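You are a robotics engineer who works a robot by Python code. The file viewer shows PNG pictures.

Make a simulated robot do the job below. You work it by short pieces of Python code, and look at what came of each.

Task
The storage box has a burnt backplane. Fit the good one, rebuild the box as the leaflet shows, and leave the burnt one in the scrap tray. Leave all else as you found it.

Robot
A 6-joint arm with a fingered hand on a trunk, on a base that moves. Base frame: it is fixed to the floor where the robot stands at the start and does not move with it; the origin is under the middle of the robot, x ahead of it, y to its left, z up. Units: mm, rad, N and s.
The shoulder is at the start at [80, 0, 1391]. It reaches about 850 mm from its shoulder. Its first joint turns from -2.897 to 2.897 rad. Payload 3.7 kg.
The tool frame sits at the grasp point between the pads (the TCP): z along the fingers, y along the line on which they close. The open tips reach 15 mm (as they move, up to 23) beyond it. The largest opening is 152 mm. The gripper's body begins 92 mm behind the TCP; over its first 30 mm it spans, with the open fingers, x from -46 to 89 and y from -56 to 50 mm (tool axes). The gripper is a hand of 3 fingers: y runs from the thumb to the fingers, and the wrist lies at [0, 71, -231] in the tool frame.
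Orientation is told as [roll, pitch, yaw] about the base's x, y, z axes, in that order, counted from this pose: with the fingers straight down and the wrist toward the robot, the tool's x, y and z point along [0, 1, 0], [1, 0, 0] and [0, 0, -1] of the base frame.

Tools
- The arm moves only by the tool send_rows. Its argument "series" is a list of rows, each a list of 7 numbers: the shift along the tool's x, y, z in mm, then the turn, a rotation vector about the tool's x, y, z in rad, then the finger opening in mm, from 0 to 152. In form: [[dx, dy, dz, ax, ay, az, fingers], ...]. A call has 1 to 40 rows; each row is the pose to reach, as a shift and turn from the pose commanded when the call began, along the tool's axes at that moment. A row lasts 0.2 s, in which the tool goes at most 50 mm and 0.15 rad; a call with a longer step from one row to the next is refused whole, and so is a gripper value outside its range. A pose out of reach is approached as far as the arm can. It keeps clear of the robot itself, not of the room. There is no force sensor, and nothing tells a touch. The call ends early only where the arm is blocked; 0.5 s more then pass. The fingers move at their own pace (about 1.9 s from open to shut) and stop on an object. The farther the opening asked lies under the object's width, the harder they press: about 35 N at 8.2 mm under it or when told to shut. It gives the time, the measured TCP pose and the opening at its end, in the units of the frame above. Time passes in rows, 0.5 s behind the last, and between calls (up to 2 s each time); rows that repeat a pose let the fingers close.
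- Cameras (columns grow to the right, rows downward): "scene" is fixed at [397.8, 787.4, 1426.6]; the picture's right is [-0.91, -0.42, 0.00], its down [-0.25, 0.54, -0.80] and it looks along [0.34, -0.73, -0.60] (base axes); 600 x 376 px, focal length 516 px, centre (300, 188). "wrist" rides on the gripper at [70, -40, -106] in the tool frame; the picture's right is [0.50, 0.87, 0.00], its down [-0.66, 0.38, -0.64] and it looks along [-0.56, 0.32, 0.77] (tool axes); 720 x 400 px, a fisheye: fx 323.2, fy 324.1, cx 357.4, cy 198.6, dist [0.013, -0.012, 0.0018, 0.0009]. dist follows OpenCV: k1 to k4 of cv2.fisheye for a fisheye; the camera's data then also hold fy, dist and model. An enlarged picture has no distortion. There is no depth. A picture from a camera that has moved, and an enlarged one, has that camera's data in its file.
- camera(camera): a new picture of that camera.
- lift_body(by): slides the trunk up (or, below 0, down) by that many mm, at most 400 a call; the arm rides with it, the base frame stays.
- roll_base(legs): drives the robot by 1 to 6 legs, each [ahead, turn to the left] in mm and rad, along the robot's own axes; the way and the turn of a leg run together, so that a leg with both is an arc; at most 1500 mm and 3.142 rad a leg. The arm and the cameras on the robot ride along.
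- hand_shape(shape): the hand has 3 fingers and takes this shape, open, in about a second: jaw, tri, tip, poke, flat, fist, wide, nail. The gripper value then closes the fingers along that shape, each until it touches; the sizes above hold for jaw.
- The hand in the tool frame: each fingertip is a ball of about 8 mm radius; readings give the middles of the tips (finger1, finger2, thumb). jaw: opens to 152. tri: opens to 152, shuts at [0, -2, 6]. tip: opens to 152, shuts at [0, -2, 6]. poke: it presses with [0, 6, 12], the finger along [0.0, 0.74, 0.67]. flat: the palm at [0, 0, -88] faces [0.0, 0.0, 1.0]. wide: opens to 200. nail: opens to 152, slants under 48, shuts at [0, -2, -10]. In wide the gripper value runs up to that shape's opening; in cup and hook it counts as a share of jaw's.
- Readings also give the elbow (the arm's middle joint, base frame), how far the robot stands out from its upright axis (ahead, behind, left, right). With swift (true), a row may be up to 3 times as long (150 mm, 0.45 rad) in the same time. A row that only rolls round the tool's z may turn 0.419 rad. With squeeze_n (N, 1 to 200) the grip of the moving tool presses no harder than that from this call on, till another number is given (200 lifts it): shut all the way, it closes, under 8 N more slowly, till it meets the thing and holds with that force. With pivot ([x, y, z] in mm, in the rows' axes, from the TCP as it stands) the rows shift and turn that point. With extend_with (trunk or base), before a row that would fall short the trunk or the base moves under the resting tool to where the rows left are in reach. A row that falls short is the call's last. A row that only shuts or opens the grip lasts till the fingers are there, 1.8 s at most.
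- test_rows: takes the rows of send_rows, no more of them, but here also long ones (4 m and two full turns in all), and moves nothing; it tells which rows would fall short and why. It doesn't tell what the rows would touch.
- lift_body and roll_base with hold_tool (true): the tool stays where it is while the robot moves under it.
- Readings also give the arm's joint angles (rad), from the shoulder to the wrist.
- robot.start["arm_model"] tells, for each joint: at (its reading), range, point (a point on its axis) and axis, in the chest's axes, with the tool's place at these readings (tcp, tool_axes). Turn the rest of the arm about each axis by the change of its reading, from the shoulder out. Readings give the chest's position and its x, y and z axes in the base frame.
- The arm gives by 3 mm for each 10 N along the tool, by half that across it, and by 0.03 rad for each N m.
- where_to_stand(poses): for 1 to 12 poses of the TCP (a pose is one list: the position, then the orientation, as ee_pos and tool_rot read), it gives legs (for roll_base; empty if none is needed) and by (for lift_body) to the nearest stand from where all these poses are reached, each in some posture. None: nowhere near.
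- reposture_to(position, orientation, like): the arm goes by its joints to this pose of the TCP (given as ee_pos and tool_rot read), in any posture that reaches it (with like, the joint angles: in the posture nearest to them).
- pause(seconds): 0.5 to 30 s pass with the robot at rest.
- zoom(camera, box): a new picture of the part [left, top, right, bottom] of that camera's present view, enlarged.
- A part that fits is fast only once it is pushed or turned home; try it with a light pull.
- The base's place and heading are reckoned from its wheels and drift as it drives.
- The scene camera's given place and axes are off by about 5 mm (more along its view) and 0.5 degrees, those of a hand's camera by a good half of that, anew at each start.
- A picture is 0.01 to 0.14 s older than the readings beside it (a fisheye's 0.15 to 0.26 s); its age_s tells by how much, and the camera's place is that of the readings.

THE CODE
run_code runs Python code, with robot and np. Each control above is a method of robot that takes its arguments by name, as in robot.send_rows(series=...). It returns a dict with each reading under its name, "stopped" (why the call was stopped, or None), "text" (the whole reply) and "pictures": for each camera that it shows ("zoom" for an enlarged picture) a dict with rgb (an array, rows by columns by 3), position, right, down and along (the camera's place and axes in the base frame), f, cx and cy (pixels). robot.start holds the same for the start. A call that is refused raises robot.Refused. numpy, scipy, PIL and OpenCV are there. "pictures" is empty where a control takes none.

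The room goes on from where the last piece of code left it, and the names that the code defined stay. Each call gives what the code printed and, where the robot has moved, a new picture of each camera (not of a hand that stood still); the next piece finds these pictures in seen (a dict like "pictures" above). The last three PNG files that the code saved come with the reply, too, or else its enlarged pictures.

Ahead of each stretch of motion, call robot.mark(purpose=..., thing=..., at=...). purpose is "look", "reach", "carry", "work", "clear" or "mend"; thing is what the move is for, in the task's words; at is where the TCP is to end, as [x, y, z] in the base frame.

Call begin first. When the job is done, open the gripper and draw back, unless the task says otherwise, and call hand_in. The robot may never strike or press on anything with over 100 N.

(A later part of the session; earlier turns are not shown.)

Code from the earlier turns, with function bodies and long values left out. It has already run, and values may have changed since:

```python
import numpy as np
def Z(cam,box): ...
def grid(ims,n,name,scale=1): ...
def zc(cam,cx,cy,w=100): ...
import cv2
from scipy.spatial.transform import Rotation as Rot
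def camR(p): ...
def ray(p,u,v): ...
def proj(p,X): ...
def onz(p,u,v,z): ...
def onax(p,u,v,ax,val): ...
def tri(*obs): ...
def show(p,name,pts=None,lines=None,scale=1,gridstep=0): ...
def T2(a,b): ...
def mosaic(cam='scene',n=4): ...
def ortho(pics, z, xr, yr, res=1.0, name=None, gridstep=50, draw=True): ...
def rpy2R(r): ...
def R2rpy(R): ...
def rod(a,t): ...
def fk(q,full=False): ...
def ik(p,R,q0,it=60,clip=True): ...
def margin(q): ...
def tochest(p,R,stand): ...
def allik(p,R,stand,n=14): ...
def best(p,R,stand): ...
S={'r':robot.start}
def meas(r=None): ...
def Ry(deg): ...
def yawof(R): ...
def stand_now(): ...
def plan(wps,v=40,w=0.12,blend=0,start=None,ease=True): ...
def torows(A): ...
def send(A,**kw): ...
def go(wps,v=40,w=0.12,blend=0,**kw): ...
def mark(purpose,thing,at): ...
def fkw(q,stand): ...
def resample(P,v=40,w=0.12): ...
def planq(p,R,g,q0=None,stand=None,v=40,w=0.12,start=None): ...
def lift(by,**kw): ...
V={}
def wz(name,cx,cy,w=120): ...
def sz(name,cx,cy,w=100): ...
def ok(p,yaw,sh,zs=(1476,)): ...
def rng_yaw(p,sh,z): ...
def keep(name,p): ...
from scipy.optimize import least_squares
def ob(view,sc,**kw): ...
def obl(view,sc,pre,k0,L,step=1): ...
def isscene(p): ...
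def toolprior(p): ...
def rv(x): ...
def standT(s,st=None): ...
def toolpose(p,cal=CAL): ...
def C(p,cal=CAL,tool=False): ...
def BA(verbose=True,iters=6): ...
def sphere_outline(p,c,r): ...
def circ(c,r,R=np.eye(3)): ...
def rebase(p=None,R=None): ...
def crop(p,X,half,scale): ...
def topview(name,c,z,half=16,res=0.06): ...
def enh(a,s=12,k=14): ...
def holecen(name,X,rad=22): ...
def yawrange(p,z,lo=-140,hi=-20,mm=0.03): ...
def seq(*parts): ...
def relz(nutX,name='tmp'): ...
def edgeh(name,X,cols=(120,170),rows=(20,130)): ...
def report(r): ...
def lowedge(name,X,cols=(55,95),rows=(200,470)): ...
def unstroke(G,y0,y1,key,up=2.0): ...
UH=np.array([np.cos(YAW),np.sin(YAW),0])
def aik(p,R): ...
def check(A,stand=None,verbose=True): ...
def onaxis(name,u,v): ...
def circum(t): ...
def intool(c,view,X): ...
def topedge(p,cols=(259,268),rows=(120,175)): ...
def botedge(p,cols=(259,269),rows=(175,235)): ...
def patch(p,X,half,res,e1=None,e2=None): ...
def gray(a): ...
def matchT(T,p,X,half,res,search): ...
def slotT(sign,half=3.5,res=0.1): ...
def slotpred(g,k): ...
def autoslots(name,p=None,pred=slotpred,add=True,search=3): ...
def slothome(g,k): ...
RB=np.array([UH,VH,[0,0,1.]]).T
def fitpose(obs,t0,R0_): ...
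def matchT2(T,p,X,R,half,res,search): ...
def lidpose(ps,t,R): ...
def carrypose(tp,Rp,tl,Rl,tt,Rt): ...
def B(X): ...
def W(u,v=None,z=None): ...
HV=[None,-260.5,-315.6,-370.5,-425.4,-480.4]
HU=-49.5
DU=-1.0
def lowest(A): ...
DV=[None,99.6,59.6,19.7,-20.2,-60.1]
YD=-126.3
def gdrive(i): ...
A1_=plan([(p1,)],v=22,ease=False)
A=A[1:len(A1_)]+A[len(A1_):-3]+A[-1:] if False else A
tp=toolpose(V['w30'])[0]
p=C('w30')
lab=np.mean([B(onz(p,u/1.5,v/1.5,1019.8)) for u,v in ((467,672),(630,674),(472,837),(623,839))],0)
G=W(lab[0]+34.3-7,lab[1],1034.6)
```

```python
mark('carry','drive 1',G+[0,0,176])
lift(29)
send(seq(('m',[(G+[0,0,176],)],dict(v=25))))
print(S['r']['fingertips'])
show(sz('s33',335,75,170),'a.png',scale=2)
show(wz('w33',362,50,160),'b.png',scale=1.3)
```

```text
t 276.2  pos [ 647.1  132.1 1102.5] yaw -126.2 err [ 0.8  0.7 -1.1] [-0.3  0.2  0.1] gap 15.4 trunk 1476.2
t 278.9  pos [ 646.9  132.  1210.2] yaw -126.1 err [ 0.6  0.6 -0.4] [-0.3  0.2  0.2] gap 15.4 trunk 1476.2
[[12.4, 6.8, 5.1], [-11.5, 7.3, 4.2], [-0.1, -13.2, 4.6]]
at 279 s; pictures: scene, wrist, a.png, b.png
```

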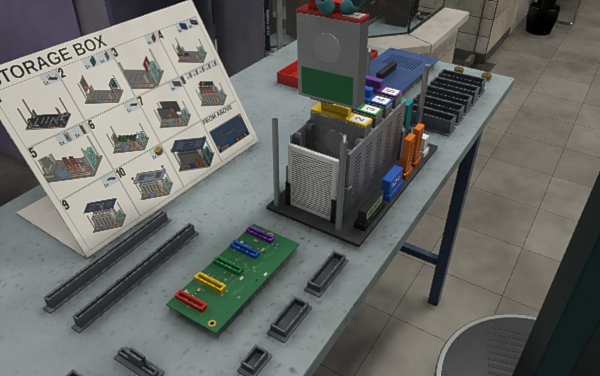

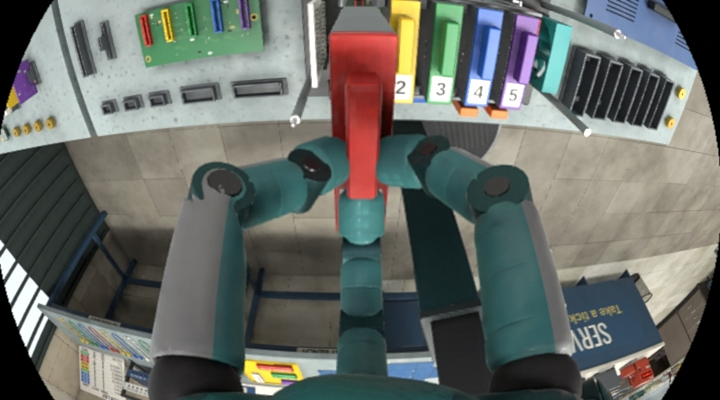

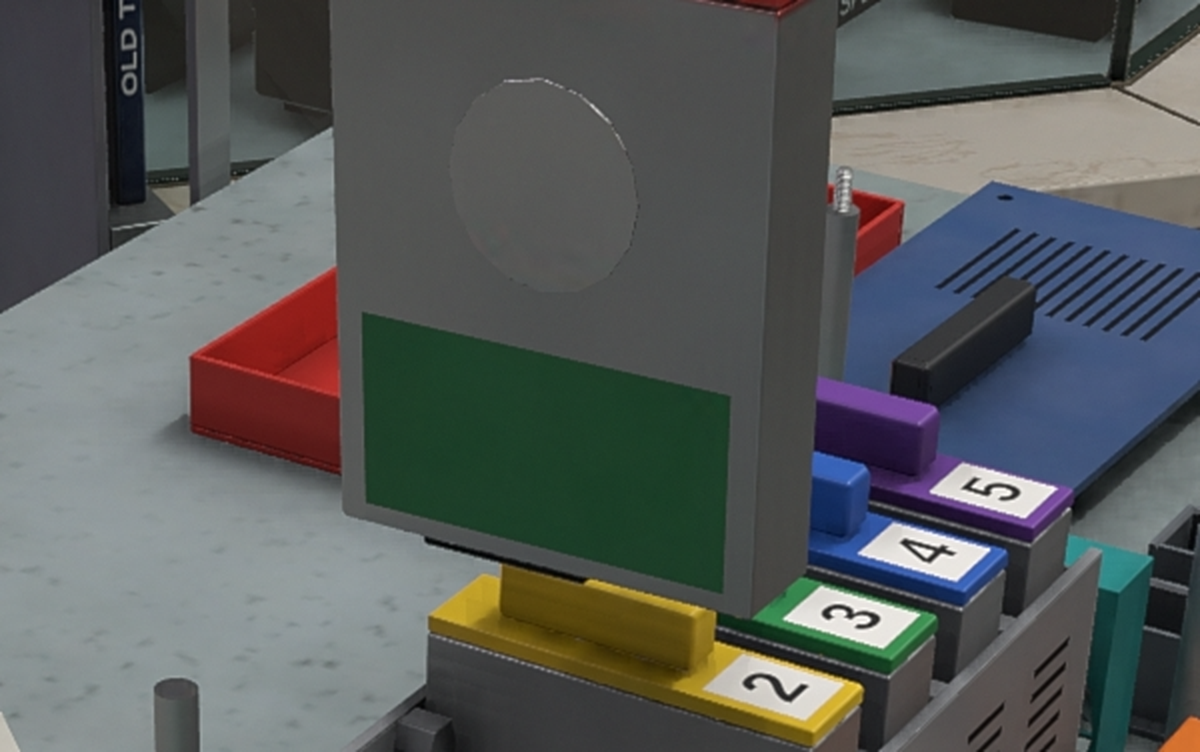

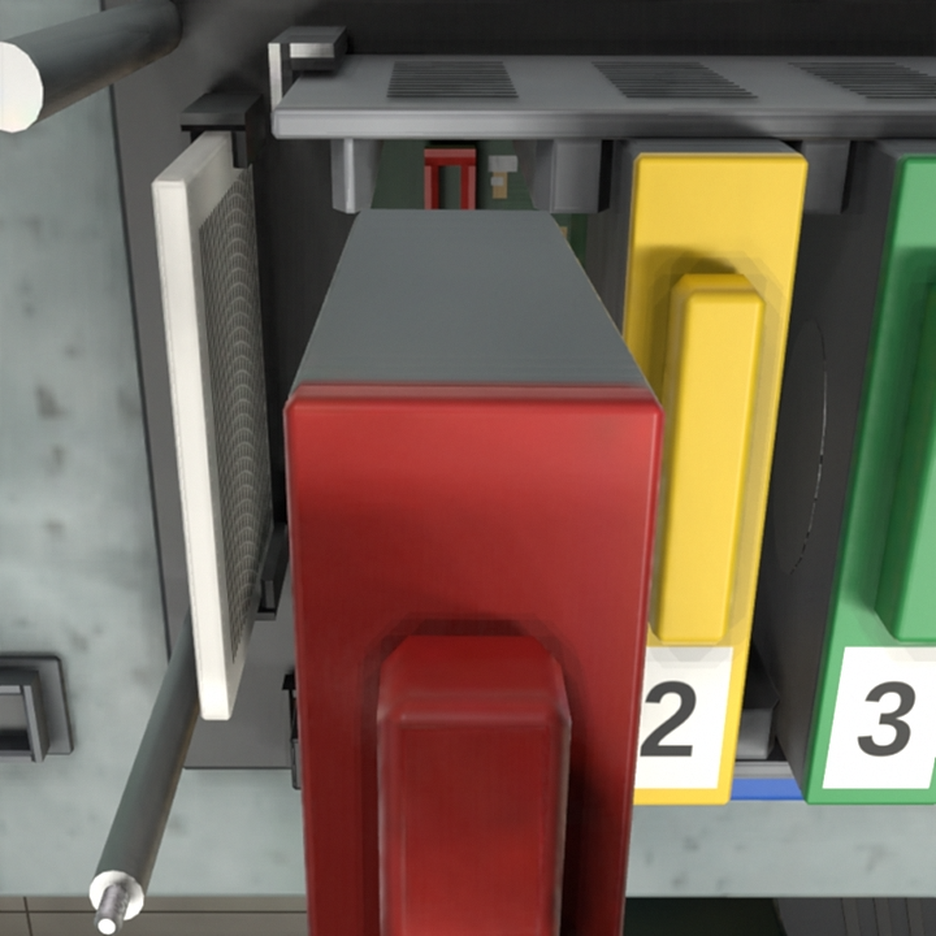

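```python
def onB(p,u,v,ax,val):
    o,d=ray(p,u,v);o,d=B(o),RB.T@d;return o+d*(val-o[ax])/d[ax]
p=C('s33');tp,Rp=toolpose(V['w33']);print('tcp',B(tp))
for nm,uv in dict(bb=(343,514),bf=(750,617),tf=(779,15),g1=(363,312),g2=(730,397),g3=(722,594),g4=(366,503)).items(): print(nm,onB(p,uv[0]/2,uv[1]/2,1,113.0))
print('tab',onB(p,426/2,543/2,1,103),onB(p,585/2,583/2,1,103))
p=C('w33')
print('cap',onB(p,287/1.3,404/1.3,2,tp[2]-14.3),onB(p,662/1.3,408/1.3,2,tp[2]-14.3))
for z in (1070,1065): print('bot',onB(p,361/1.3,209/1.3,2,z),onB(p,550/1.3,211/1.3,2,z))
print('wall',onB(p,274/1.3,112/1.3,2,1003),onB(p,274/1.3,137/1.3,2,1003),'ribs',[onB(p,u/1.3,v/1.3,2,995) for u,v in ((333,210),(358,210),(552,212),(603,212))])
```

```text
tcp [  -5.79  100.12 1210.15]
bb [  47.86  113.   1062.57]
bf [ -52.38  113.   1066.38]
tf [ -48.28  113.   1191.51]
g1 [  43.18  113.   1110.75]
g2 [ -44.03  113.   1113.39]
g3 [ -45.57  113.   1069.74]
g4 [  41.92  113.   1066.82]
tab [  32.41  103.   1055.59] [  -7.87  103.   1057.22]
cap [  52.52  112.42 1195.85] [  52.37   87.56 1195.85]
bot [  49.3   111.64 1070.  ] [  49.18   87.72 1070.  ]
bot [  48.74  111.81 1065.  ] [  48.62   87.41 1065.  ]
wall [  54.4   127.19 1003.  ] [  51.22  127.39 1003.  ] ribs [array([ 40.79, 118.88, 995.  ]), array([ 40.8 , 114.76, 995.  ]), array([ 40.65,  82.74, 995.  ]), array([ 40.69,  74.31, 995.  ])]
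at 279 s; pictures: none, as the robot has not moved
```

```python
from scipy.ndimage import map_coordinates
def edgepts(p,segs,t,R,search,n=10,img=None):
    im=img if img is not None else cv2.GaussianBlur(np.sqrt(p['rgb'].astype(np.float32)+4),(0,0),0.9);h,w=im.shape[:2];out=[]
    for si,sg in enumerate(segs):
        a,b=np.array(sg[0],float),np.array(sg[1],float);pol=sg[2] if len(sg)>2 else 0
        for s in (np.arange(n)+0.5)/n:
            m=a+(b-a)*s;X=t+R@m
            if (X-p['position'])@p['along']<5: continue
            uv=proj(p,X);d=proj(p,X+R@(b-a)*0.01)-uv;d/=np.linalg.norm(d);nr=np.array([-d[1],d[0]])
            k=np.arange(-search-1,search+1.01,0.5);pts=uv+k[:,None]*nr
            if pts.min()<3 or pts[:,0].max()>w-3 or pts[:,1].max()>h-3: continue
            prof=np.mean([[map_coordinates(im[...,c],[pts[:,1]+o*d[1]-0.5,pts[:,0]+o*d[0]-0.5],order=1) for c in range(3)] for o in (-2,0,2)],0)
            df=prof[:,2:]-prof[:,:-2];g=np.linalg.norm(df,axis=0) if pol==0 else np.maximum(pol*df.sum(0)/1.73,0)
            g2=g*np.exp(-0.5*(k[1:-1]/(1.2*search))**2);j=g2.argmax()
            if j==0 or j==len(g)-1 or g[j]<0.12: continue
            off=k[1:-1][j]+0.25*(g[j-1]-g[j+1])/min(g[j-1]-2*g[j]+g[j+1],-1e-6)
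            out.append((p,m,uv+np.clip(off,-search,search)*nr,nr,si))
    return out
def edgefit(items,t,R,searches=(14,8,4),prior=(5,5,5,0.08,0.08,0.08),n=10,verbose=False):
    """items: list of (picture, segments); fits the pose of the model, loosely tied to the first guess"""
    t0,R0_=t.copy(),R.copy();x=np.zeros(6)
    for s in searches:
        E=[e for p,segs in items for e in edgepts(p,segs,t,R,s,n)]
        def f(x):
            tt=t0+R0_@x[:3];RR=R0_@rv(x[3:])
            return np.array([(proj(p,tt+RR@m)-uv)@nr for p,m,uv,nr,si in E])
        for it in range(6):
            r=f(x);J=np.array([(f(x+np.eye(6)[i]*(1e-2 if i<3 else 1e-4))-r)/(1e-2 if i<3 else 1e-4) for i in range(6)]).T
            w=1/(1+(r/max(1.0,s/4))**2);P_=np.diag(1/np.array(prior)**2)
            x=x-np.linalg.solve(J.T@(J*w[:,None])+P_,J.T@(w*r)+P_@x)
        t=t0+R0_@x[:3];R=R0_@rv(x[3:])
    r=f(x)
    if verbose:
        si=np.array([e[4] for e in E]);print('seg resid',{int(k):round(float(np.median(r[si==k])),1) for k in set(si)})
    return t,R,(float(np.median(np.abs(r)).round(2)),int((np.abs(r)<1.5).sum()),len(r))
def segl(segs,t,R): return [[t+R@np.array(s[0],float),t+R@np.array(s[1],float)] for s in segs]
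hw=12.75
DSEG=[((50,-11,-128.6),(50,11,-128.6)),((49.3,hw,-15),(49.3,hw,-125)),((49.3,-hw,-15),(49.3,-hw,-125)),
      ((50,-11,-4),(50,11,-4)),((47,13,-0.8),(8,13,-0.8)),((47,-13,-0.8),(8,-13,-0.8)),((36,-4,0),(36,4,0)),
      ((-40,13,-0.8),(-48,13,-0.8)),((-40,-13,-0.8),(-48,-13,-0.8)),((-13.4,-4,14.4),(-13.4,4,14.4))]
wz('w33b',362,150,220)
tp,Rp=toolpose(V['w33'])
t0=W(2.2,100,1195.8);Rd0=RB@rv([0,np.radians(1.9),0])
t,R,e=edgefit([(C('w33'),DSEG[:7]),(C('w33b'),DSEG[4:])],t0,Rd0,verbose=True);print(B(t),np.degrees(Rot.from_matrix(RB.T@R).as_rotvec()),e)
print('bottom corners',B(t+R@[50,13,-129]),B(t+R@[-50,13,-129]))
grid([show(C(k),None,lines=segl(DSEG,t,R)) for k in ('w33','w33b')],2,'a.png',1.2)
```

```text
seg resid {0: 0.3, 1: 0.3, 2: -2.4, 3: 1.8, 4: 0.1, 5: 0.2, 6: 0.0}
[   2.11  100.03 1194.72] [-0.1   1.49 -0.12] (0.77, 80, 118)
bottom corners [  48.77  112.71 1064.44] [ -51.2   112.92 1067.04]
at 279 s; pictures: a.png
```

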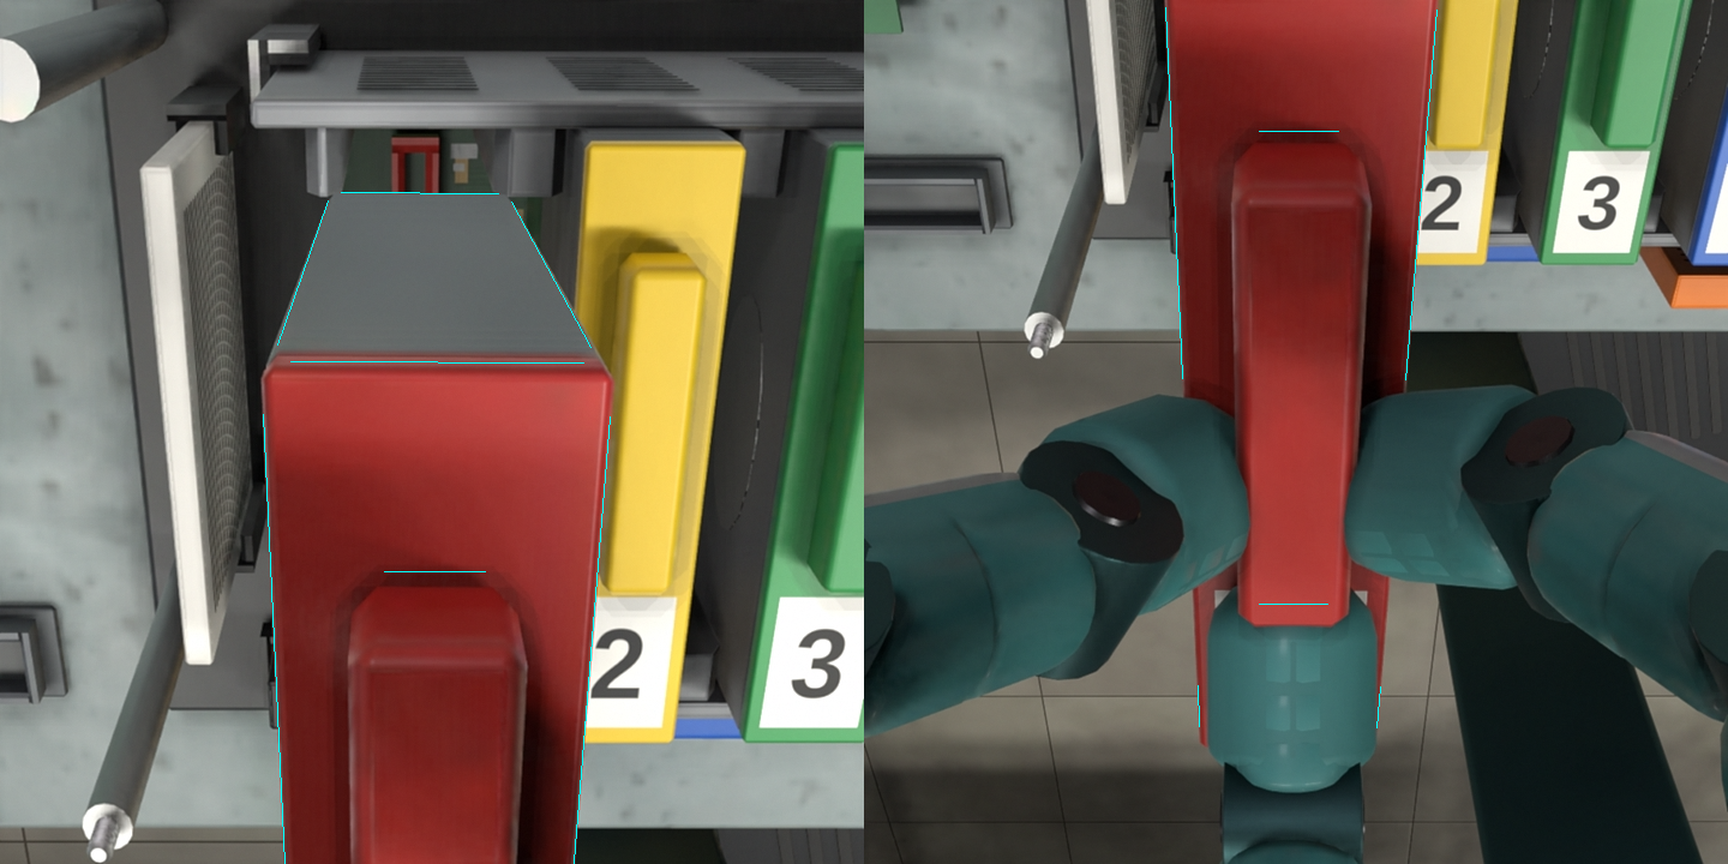

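```python
SSEG=[((43.8,13,-82),(43.8,13,-122)),((-43.8,13,-82),(-43.8,13,-122)),((40,13,-80.5),(-40,13,-80.5)),((40,13,-124.5),(-40,13,-124.5)),((50,12.5,-30),(50,12.5,-80)),((-49.7,12.7,-10),(-49.7,12.7,-120)),((-49.6,-12.6,-10),(-49.6,-12.6,-120))]
ts,Rs,e=edgefit([(C('s33'),SSEG)],t,R,prior=(5,.3,5,0.002,0.08,0.003),verbose=True);print(B(ts),np.degrees(Rot.from_matrix(RB.T@Rs).as_rotvec()),e)
tilt=Rot.from_matrix(RB.T@Rs).as_rotvec()[1]
Rk=RB@rv([np.radians(-0.1),tilt,np.radians(-0.12)])
DSEG=[((50,-11,-128.6),(50,11,-128.6)),((49.3,13,-15),(49.3,13,-125)),((49.3,-13,-15),(49.3,-13,-125)),
      ((50,-11,-4.4),(50,11,-4.4)),((47,13,-0.8),(8,13,-0.8)),((47,-13,-0.8),(8,-13,-0.8)),((34.6,-3.5,0),(34.6,3.5,0)),
      ((-40,13,-0.8),(-48,13,-0.8)),((-40,-13,-0.8),(-48,-13,-0.8)),((-15.5,-4,14.4),(-15.5,4,14.4))]
it=[(C('w33'),DSEG[:7]),(C('w33b'),DSEG[4:])]
t2,R2,e=edgefit([(C('w33'),[DSEG[i] for i in (0,1,2,4,5)]),(C('w33b'),[DSEG[i] for i in (4,5,7,8)])],t,Rk,prior=(5,5,5,.05,1e-4,.05),verbose=True);print(B(t2),e)
for idx,pn in ((3,'w33'),(6,'w33'),(9,'w33b')):
    p=C(pn);E=edgepts(p,[DSEG[idx]],t2,R2,12);m=[]
    for _,mm,uv,nr,si in E:
        o,d=ray(p,*uv);o,d=R2.T@(o-t2),R2.T@d;ax=0 if idx==3 else 2;m.append(o+d*(mm[ax]-o[ax])/d[ax])
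    print(idx,np.median(m,0),np.std(m,0))
```

```text
seg resid {0: -0.3, 1: -0.3, 2: -0.1, 3: 0.2, 4: -1.2, 5: 0.6, 6: 1.7}
[   1.73  100.22 1192.77] [-0.07  1.66  0.16] (0.37, 62, 70)
seg resid {0: -0.3, 1: -0.3, 2: -0.1, 3: -0.3, 4: 0.5}
[   2.34  100.03 1194.43] (0.51, 81, 87)
3 [50.    0.   -4.17] [0.   6.31 0.06]
6 [34.51 -0.    0.  ] [0.35 2.01 0.  ]
9 [-17.21  -0.02  14.4 ] [0.06 2.32 0.  ]
at 279 s; pictures: none, as the robot has not moved
```

```python
DSEG[3]=((50,-11,-4.17),(50,11,-4.17));DSEG[6]=((34.5,-3.5,0),(34.5,3.5,0));DSEG[9]=((-17.2,-4,14.4),(-17.2,4,14.4))
HAND={}
def drive_in_hand(tag,guess=None,draw=None):
    wz(tag+'a',362,50,160);wz(tag+'b',362,150,220)
    pa,pb=C(tag+'a',tool=True),C(tag+'b',tool=True)
    t,R=guess or HAND['drive']
    t,R,e=edgefit([(pa,DSEG[:7]),(pb,DSEG[4:])],t,R,searches=(16,8,4))
    HAND['drive']=(t,R);Rn=Ry(YD).T@RB
    print('drive in hand',(Rn.T@t),'tilt',np.degrees(Rot.from_matrix(Rn.T@R).as_rotvec()),e)
    if draw: grid([show(q,None,lines=segl(DSEG,t,R)) for q in (pa,pb)],2,draw)
    return t,R
th,Rh=drive_in_hand('w33x',(Rp.T@(t2-tp),Rp.T@R2))
def toolfor(key,tw,Rw=None):
    th,Rh=HAND[key];Rw=RB if Rw is None else Rw;Rt=Rw@Rh.T;return tw-Rt@th,Rt
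def hold_hover(h,dz=6): return toolfor('drive',W(HU,HV[h],893.7+129+dz))
def to_holder(h):
    P,Rr=hold_hover(h);b=B(P)
    wps=[(W(18,-150,1212),Rr),(W(22,-215,1210),)]
    if h>=3: wps+=[(W(18,b[1]+70,1125),)]
    elif h==2: wps+=[(W(15,b[1]+25,1150),)]
    else: wps+=[(W(15,b[1],1175),)]
    wps+=[(W(b[0]+14,b[1],1068),),(P+[0,0,12],)]
    return seq(('m',wps,dict(v=36,blend=0.9)),('m',[(P,)],dict(v=8)))
rebase(tp,Rp)
A=to_holder(5);print(check(A),[round(float(best(a[0],a[1],stand_now())[1]),2) for a in A])
print([B(a[0]).round(0).tolist() for a in A])
```

```text
drive in hand [  8.15  -0.03 -15.74] tilt [ 0.14  1.53 -0.27] (0.35, 121, 127)
rows 23 min margin 0.01 at 10 max joint step 0.09
False [0.17, 0.19, 0.22, 0.22, 0.17, 0.13, 0.09, 0.06, 0.03, 0.01, 0.01, 0.01, 0.02, 0.02, 0.03, 0.04, 0.04, 0.03, 0.02, 0.02, 0.02, 0.03, 0.04]
[[-4.0, 85.0, 1210.0], [-2.0, 56.0, 1210.0], [2.0, 22.0, 1211.0], [5.0, -12.0, 1211.0], [8.0, -46.0, 1211.0], [11.0, -80.0, 1211.0], [15.0, -113.0, 1212.0], [17.0, -147.0, 1212.0], [20.0, -181.0, 1211.0], [21.0, -215.0, 1207.0], [21.0, -247.0, 1196.0], [21.0, -278.0, 1183.0], [20.0, -309.0, 1169.0], [19.0, -340.0, 1156.0], [19.0, -371.0, 1142.0], [15.0, -401.0, 1128.0], [3.0, -427.0, 1112.0], [-16.0, -449.0, 1094.0], [-36.0, -468.0, 1076.0], [-50.0, -480.0, 1063.0], [-58.0, -480.0, 1056.0], [-58.0, -480.0, 1050.0], [-58.0, -480.0, 1044.0]]
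at 279 s; pictures: 337_zoom.png, 338_zoom.png
```

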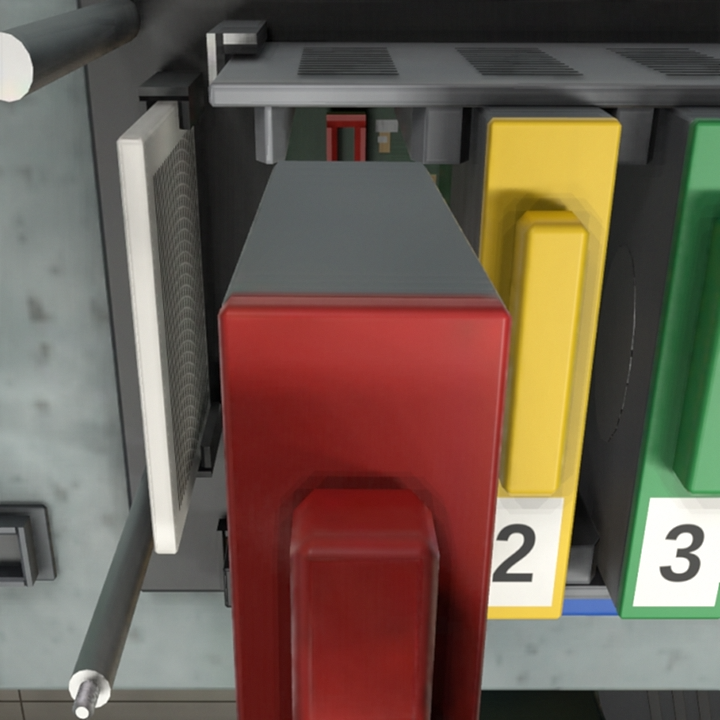

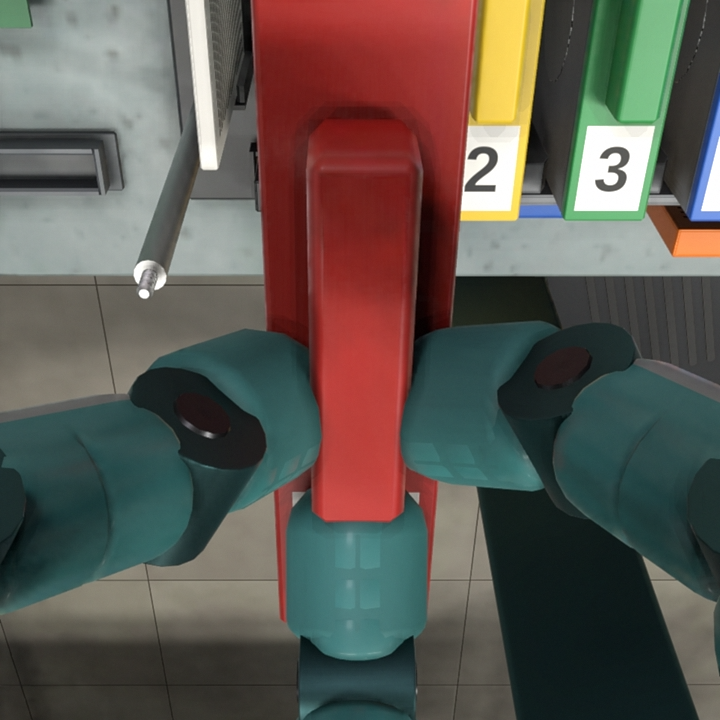

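```python
def yawed(R,d): return rod([0,0,1],np.radians(d))@R
def to_holder(h):
    P,Rr=hold_hover(h);b=B(P)
    wps=[(W(18,-140,1214),yawed(Rr,-10)),(W(24,-218,1212),yawed(Rr,-14))]
    if h>=3: wps+=[(W(18,b[1]+70,1125),yawed(Rr,-10))]
    elif h==2: wps+=[(W(15,b[1]+25,1150),yawed(Rr,-10))]
    else: wps+=[(W(15,b[1],1170),yawed(Rr,-6))]
    wps+=[(W(b[0]+14,b[1],1068),yawed(Rr,-2)),(P+[0,0,12],Rr)]
    return seq(('m',wps,dict(v=36,blend=0.9)),('m',[(P,)],dict(v=8)))
A=to_holder(5)
if check(A):
    mark('carry','drive 1',A[-1][0]);send(A)
    drive_in_hand('w34')
    show(V['w34a'],'a.png',scale=1.3);show(sz('s34',450,60,120),'b.png',scale=1.5)
```

```text
rows 23 min margin 0.02 at 20 max joint step 0.11
t 284.1  pos [ 529.8 -440.7 1044.2] yaw -126.1 err [-1.1 -1.4 -0. ] [ 0.3  0.1 -0. ] gap 15.8 trunk 1475.6
drive in hand [  8.82  -0.02 -15.43] tilt [ 0.55  2.85 -0.22] (0.43, 119, 128)
at 284 s; pictures: scene, wrist, a.png, b.png
```

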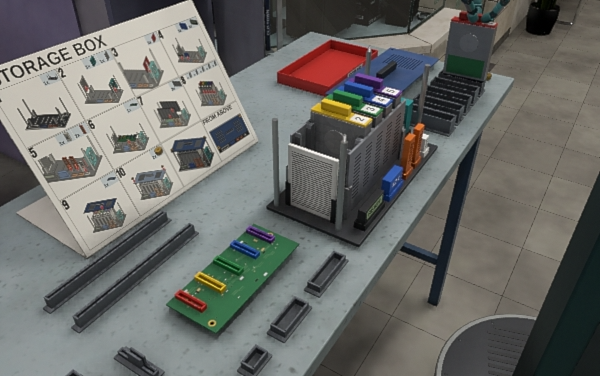

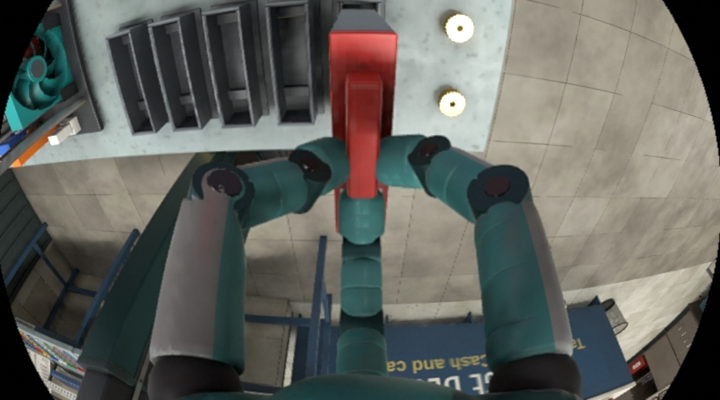

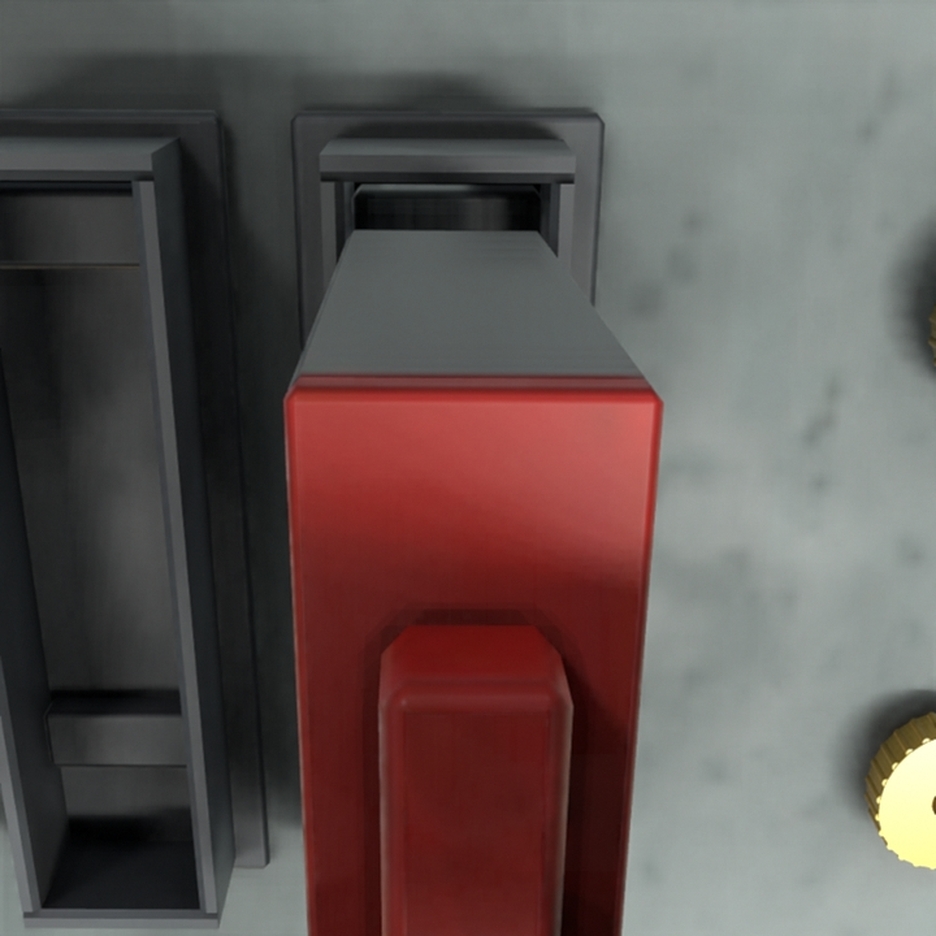

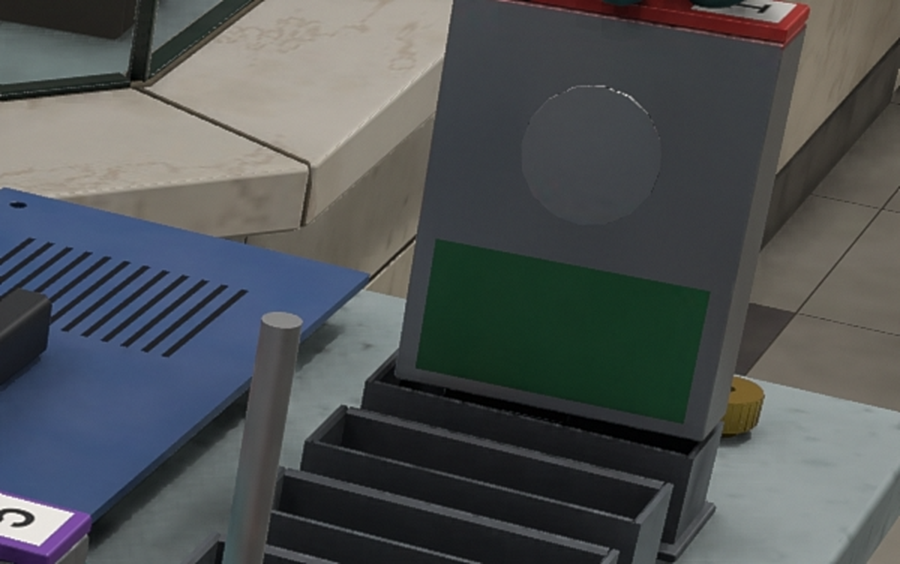

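```python
def hcorner(h,n): return W(HU+(54.15 if n[0]=='B' else -54.15),HV[h]+(16.55 if n[1]=='L' else -16.55),893.7)
def localize(view,obs,sig=(0.8,0.001)):
    """obs: list of (view, world point, pixel); refines the tool pose"""
    t0,R0_=toolpose(V[view]);P={v:C(v,tool=True) for v,_,_ in obs}
    def f(x):
        t,R=t0+x[:3],rv(x[3:])@R0_
        return np.concatenate([(proj(P[v],R.T@(X-t))-uv)/1.0 for v,X,uv in obs]+[x[:3]/sig[0],x[3:]/sig[1]])
    s=least_squares(f,np.zeros(6),x_scale=[1,1,1,.003,.003,.003]);x=s.x
    print('localize shift',RB.T@x[:3],np.degrees(x[3:]),'res',s.fun[:-6].round(1))
    return t0+x[:3],rv(x[3:])@R0_
tp,Rp=localize('w34a',[('w34a',hcorner(h,n),np.array(uv)/1.3) for h,n,uv in ((5,'BL',(320,171)),(5,'BR',(576,173)),(4,'BR',(153,170)),(4,'FR',(219,927)),(4,'FL',(23,925)))])
def dfoot(tp,Rp):
    th,Rh=HAND['drive'];t,R=tp+Rp@th,Rp@Rh
    return B(t+R@[0,0,-129]),np.degrees(Rot.from_matrix(RB.T@R).as_rotvec())
print(dfoot(tp,Rp),dfoot(*toolpose(V['w34a'])),HU,HV[5])
th,Rh=HAND['drive']
ts,Rs,e=edgefit([(C('s34'),SSEG)],tp+Rp@th,Rp@Rh,prior=(5,.3,5,0.002,0.08,0.003),searches=(6,3));print(B(ts+Rs@[0,0,-129]),np.degrees(Rot.from_matrix(RB.T@Rs).as_rotvec()),e)
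```

```text
localize shift [ 2.11 -0.45  1.41] [ 0.01 -0.    0.08] res [ 0.6 -1.  -2.6 -0.6  0.9 -1.5 -0.9  1.7  2.6  2. ]
(array([ -51.29, -480.75,  901.08]), array([0.71, 1.47, 0.12])) (array([ -53.4 , -480.33,  899.67]), array([0.71, 1.48, 0.05])) -49.5 -480.4
[ -54.06 -480.63  901.18] [0.73 2.05 0.2 ] (0.36, 29, 44)
at 284 s; pictures: none, as the robot has not moved
```

```python
def place_by(key,tp,Rp,tw,Rw=None):
    """commanded pose that takes the held part to (tw,Rw), given that the tool is now at (tp,Rp)"""
    P,Rr=toolfor(key,tw,Rw);D=Rr@Rp.T;pc,Rc=S['cmd']
    return pc+(P-tp),D@Rc
tp,Rp=toolpose(V['w34a']);tp=tp-0.6*UH
P1,R1=place_by('drive',tp,Rp,W(HU+0.4,HV[5],898+129))
A=seq(('m',[(P1,R1)],dict(v=4,w=0.015,ease=False)),('m',[(P1-[0,0,10],)],dict(v=3,ease=False)))
if check(A):
    send(A);drive_in_hand('w35');print(dfoot(*toolpose(V['w35a'])))
    show(V['w35a'],'a.png',scale=1.1)
```

```text
rows 6 min margin 0.05 at 0 max joint step 0.01
t 285.9  pos [ 530.1 -439.7 1031.5] yaw -125.9 err [-2.1 -2.  -0.9] [-0.   0.2  0.1] gap 15.8 trunk 1475.6
drive in hand [  8.85  -0.06 -15.5 ] tilt [ 0.45  2.95 -0.18] (0.52, 125, 130)
(array([ -49.48, -481.91,  887.11]), array([-0.39,  0.07,  0.14]))
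at 286 s; pictures: scene, wrist, a.png
```

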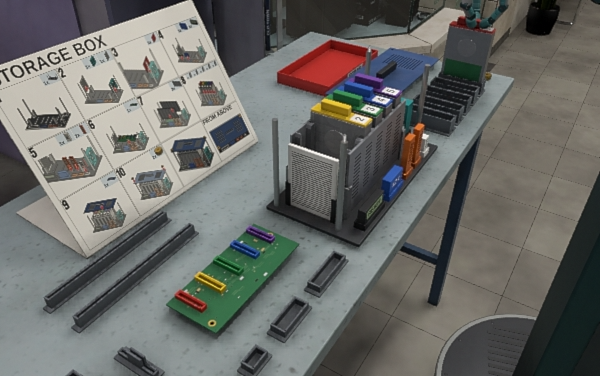

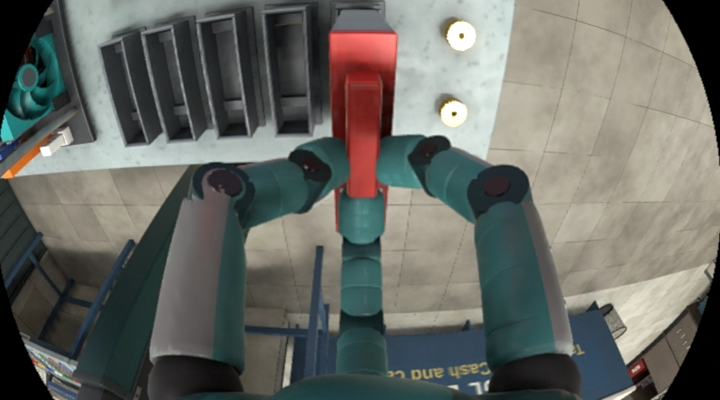

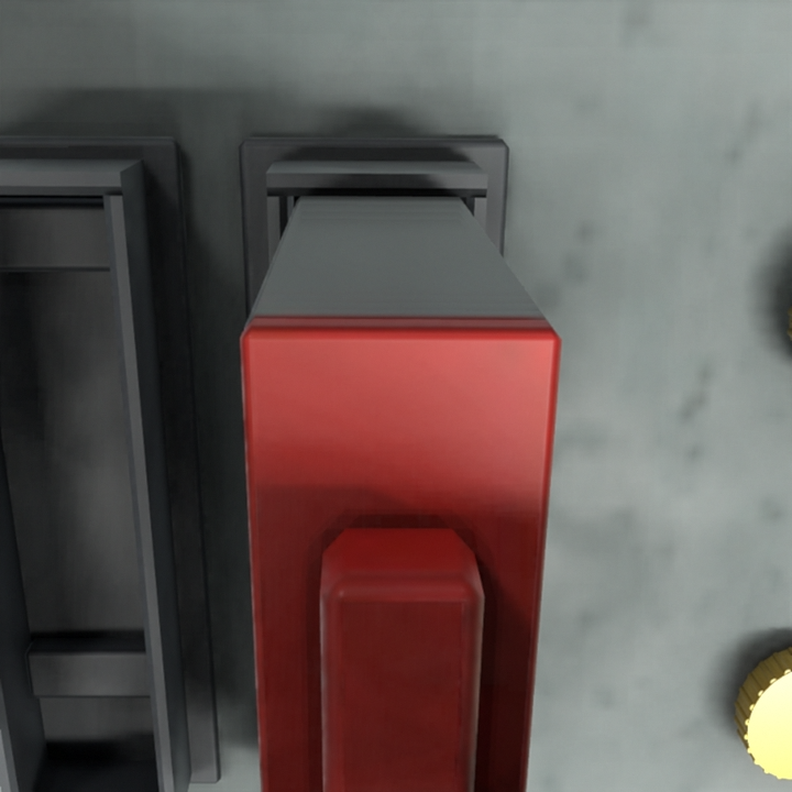

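```python
p=C('w34a');print('bar top',B(tri((p,120/1.3,715/1.3),(C('w25h'),600/1.5,645/1.5))[0]))
send(seq(('m',[(S['cmd'][0]+[0,0.8,-14],)],dict(v=4,ease=False))))
drive_in_hand('w36');print(dfoot(*toolpose(V['w36a'])))
```

```text
bar top [ -76.06 -424.61  872.2 ]
t 287.1  pos [ 530.4 -438.  1018.8] yaw -126.1 err [-1.8 -1.1  0.4] [ 0.1  0.  -0. ] gap 15.8 trunk 1476.2
drive in hand [  8.96  -0.02 -14.97] tilt [ 0.9   3.45 -0.19] (0.48, 111, 126)
(array([ -50.01, -479.03,  875.09]), array([0.13, 0.46, 0.09]))
at 287 s; pictures: scene, wrist, 349_zoom.png, 350_zoom.png
```

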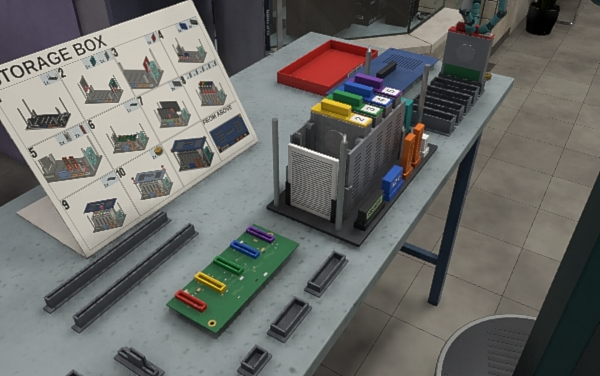

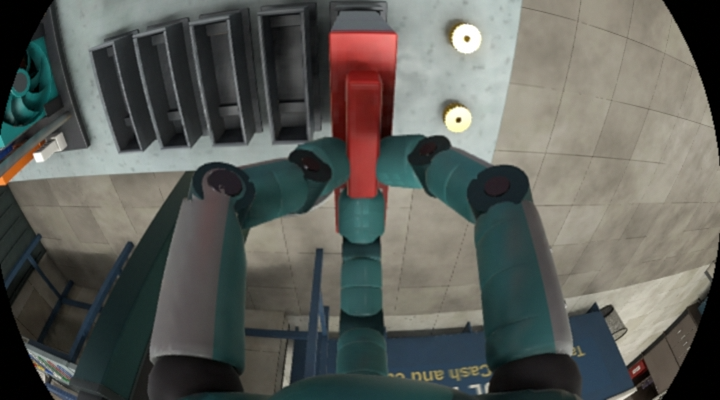

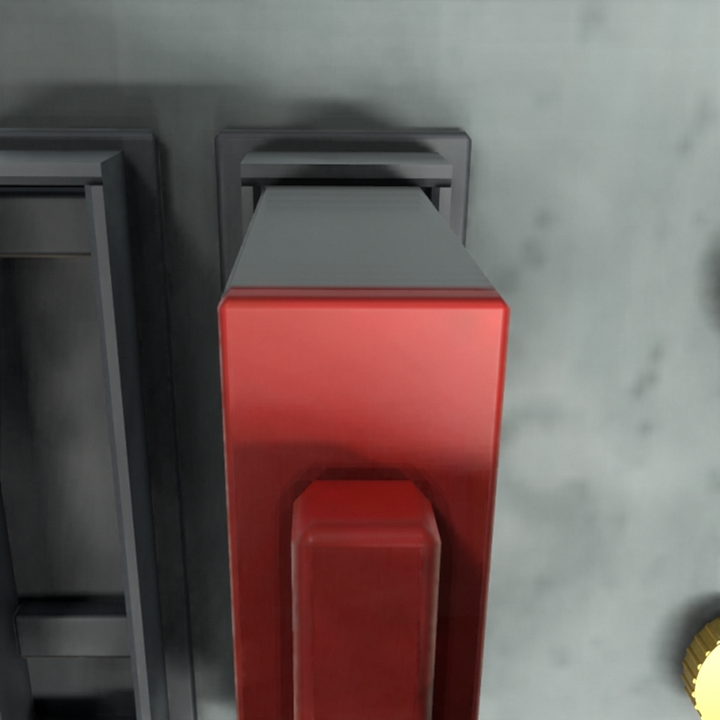

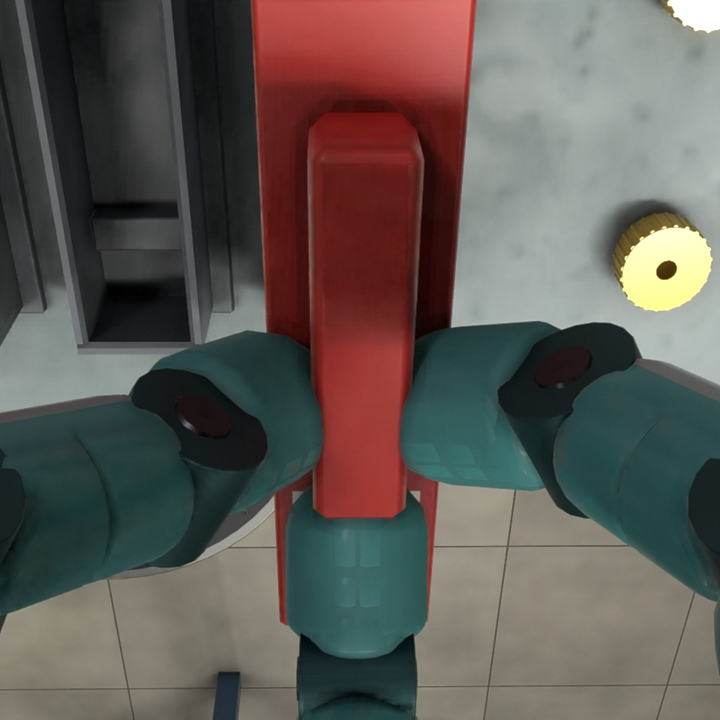

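```python
LSEG=[((-46.3,-8,0),(-46.3,8,0)),((-44,10,0),(-23,10,0)),((-44,-10,0),(-23,-10,0)),((-20.3,9.5,0),(-20.3,7.5,0)),((-20.3,-9.5,0),(-20.3,-7.5,0)),((45,13,-0.8),(-10,13,-0.8)),((45,-13,-0.8),(-10,-13,-0.8)),((34.5,-3.5,0),(34.5,3.5,0))]
def see_drive(tag,t0,R0_=RB,prior=(5,5,1.0,0.004,0.004,0.03)):
    wz(tag,362,130,220);p=C(tag)
    t,R,e=edgefit([(p,LSEG)],t0,R0_,searches=(18,8,4),prior=prior)
    print('drive top',B(t),np.degrees(Rot.from_matrix(RB.T@R).as_rotvec()),e)
    show(p,'a.png',lines=segl(LSEG,t,R));return t,R
def release_and_next(i):
    p0=S['cmd'][0].copy();b=B(p0);P=gdrive(i)+[0,0,28]
    mark('clear','drive %d'%(i-1),p0+[0,0,25])
    send(seq(('m',[(p0-[0,0,1.2],)]),('g',25)))
    wps=[(p0+[0,0,27],),(W(b[0]+25,b[1]+60,1068),YD-4),(W(-5,min(-190,b[1]+150),1085),YD-6),(W(-7,DV[i]-45,1082),YD),(P,YD,24)]
    A=seq(('m',wps,dict(v=42,blend=0.5)))
    assert check(A)
    mark('reach','drive %d'%i,P);send(A)
    return see_drive('wd%d'%i,W(DU,DV[i],1019.8))
td,Rd=release_and_next(2)
```

```text
t 288.9  pos [ 532.  -438.5 1018.4] yaw -126.1 err [-0.2 -1.6  1.2] [-0.  -0.1 -0. ] gap 24.7 trunk 1476.1
rows 16 min margin 0.07 at 1 max joint step 0.14
t 292.6  pos [ 638.3   90.7 1062.1] yaw -126.3 err [-2.6 -1.1 -0.5] [ 0.3  0.1 -0. ] gap 24.4 trunk 1476.1
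drive top [   1.42   59.69 1022.64] [-0.02  0.37  0.09] (1.08, 67, 80)
at 293 s; pictures: scene, wrist, a.png
```

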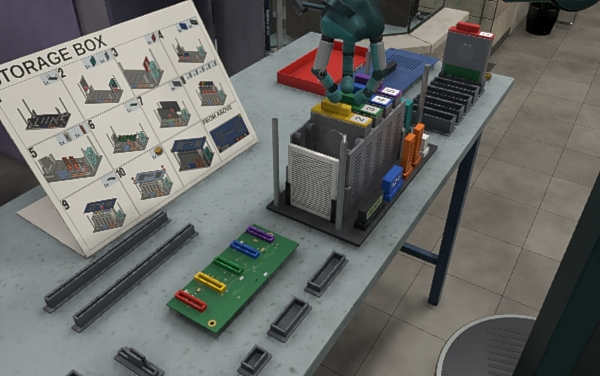

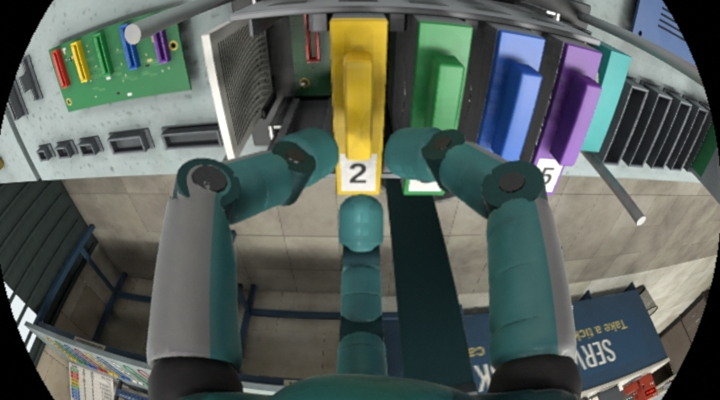

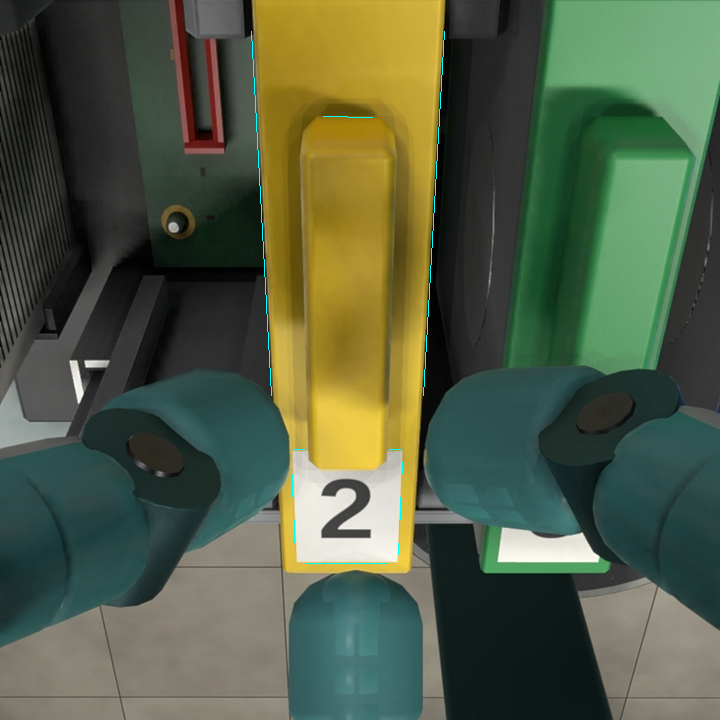

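```python
def see_drive(tag,t0,R0_=RB,prior=(5,5,0.03,0.0005,0.0005,0.03),fresh=True):
    if fresh: wz(tag,362,130,220)
    p=C(tag)
    t,R,e=edgefit([(p,LSEG[:7])],t0,R0_,searches=(18,8,4),prior=prior)
    print('drive top',B(t),np.degrees(Rot.from_matrix(RB.T@R).as_rotvec()),e)
    return t,R
def grab_drive(i,tag,td,Rd=RB):
    tp,Rp=toolpose(V[tag]);G=td+Rd@[-6.3,0,14.9];Rg=Rd@RB.T@Ry(YD)
    Gc=S['cmd'][0]+G-tp;Rc=Rg@Rp.T@S['cmd'][1] if False else Rg
    mark('reach','drive %d'%i,G)
    send(seq(('m',[(Gc,Rc,24)],dict(v=11)),('g',8)),squeeze_n=20)
    print(S['r']['fingertips'],'at',B(meas()[0]),'wanted',B(G))
    HAND['drive']=(Ry(YD).T@RB@[7.5,0,-15.3],Ry(YD).T@RB@rv([0,0.02,0]))
    return G
def pull_and_carry(i,h):
    p0=S['cmd'][0].copy()
    mark('carry','drive %d'%i,hold_hover(h)[0])
    send(seq(('m',[(p0+[0,0,13],)],dict(v=4)),('m',[(p0+[0,0,60],)],dict(v=16,ease=False))))
    drive_in_hand('wp%d'%i);print(S['r']['fingertips'])
    if HAND['drive'][0][2]>18 or S['r']['stopped']: print('slip?');return False
    top=np.array([p0[0],p0[1],1212.])
    A=plan([(top,)],v=30,ease=False);c0=S['cmd'];S['cmd']=(top,c0[1]);A+=to_holder(h);S['cmd']=c0
    assert check(A)
    send(A);drive_in_hand('wh%d'%i);print(dfoot(*toolpose(V['wh%da'%i])),HU,HV[h])
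    show(V['wh%da'%i],'a.png');return True
td,Rd=see_drive('wd2',W(DU,DV[2],1019.8),fresh=False)
grab_drive(2,'wd2',td)
pull_and_carry(2,4)
```

```text
drive top [  -0.73   59.62 1019.8 ] [0.   0.   0.08] (0.15, 70, 70)
t 294.9  pos [ 640.4   93.8 1034.7] yaw -126.3 err [-2.8  0.8 -0.6] [ 0.2  0.3 -0. ] gap 16.4 trunk 1476.1
[[11.8, 6.6, 5.2], [-13.5, 6.4, 4.7], [-0.3, -13.1, 5.3]] at [  -7.7    61.53 1034.7 ] wanted [  -7.03   59.62 1034.7 ]
t 296.9  pos [ 643.3   93.3 1096.1] yaw -126.4 err [0.1 0.3 0.8] [ 0.2  0.2 -0.1] gap 15.8 trunk 1475.5
drive in hand [  7.94  -0.73 -15.85] tilt [0.23 0.46 0.32] (0.42, 115, 121)
[[11.8, 6.6, 5.2], [-12.1, 6.7, 5.8], [-0.3, -13.1, 5.3]]
rows 24 min margin 0.03 at 21 max joint step 0.10
t 302.4  pos [ 537.1 -384.8 1043.4] yaw -126.7 err [-0.4 -0.9 -1.1] [ 0.1 -0.  -0.1] gap 15.7 trunk 1474.6
drive in hand [  8.37  -0.64 -16.23] tilt [0.17 1.2  0.32] (0.44, 115, 128)
(array([ -51.62, -426.25,  897.61]), array([ 0.01,  0.77, -0.07])) -49.5 -425.4
at 302 s; pictures: scene, wrist, a.png
```

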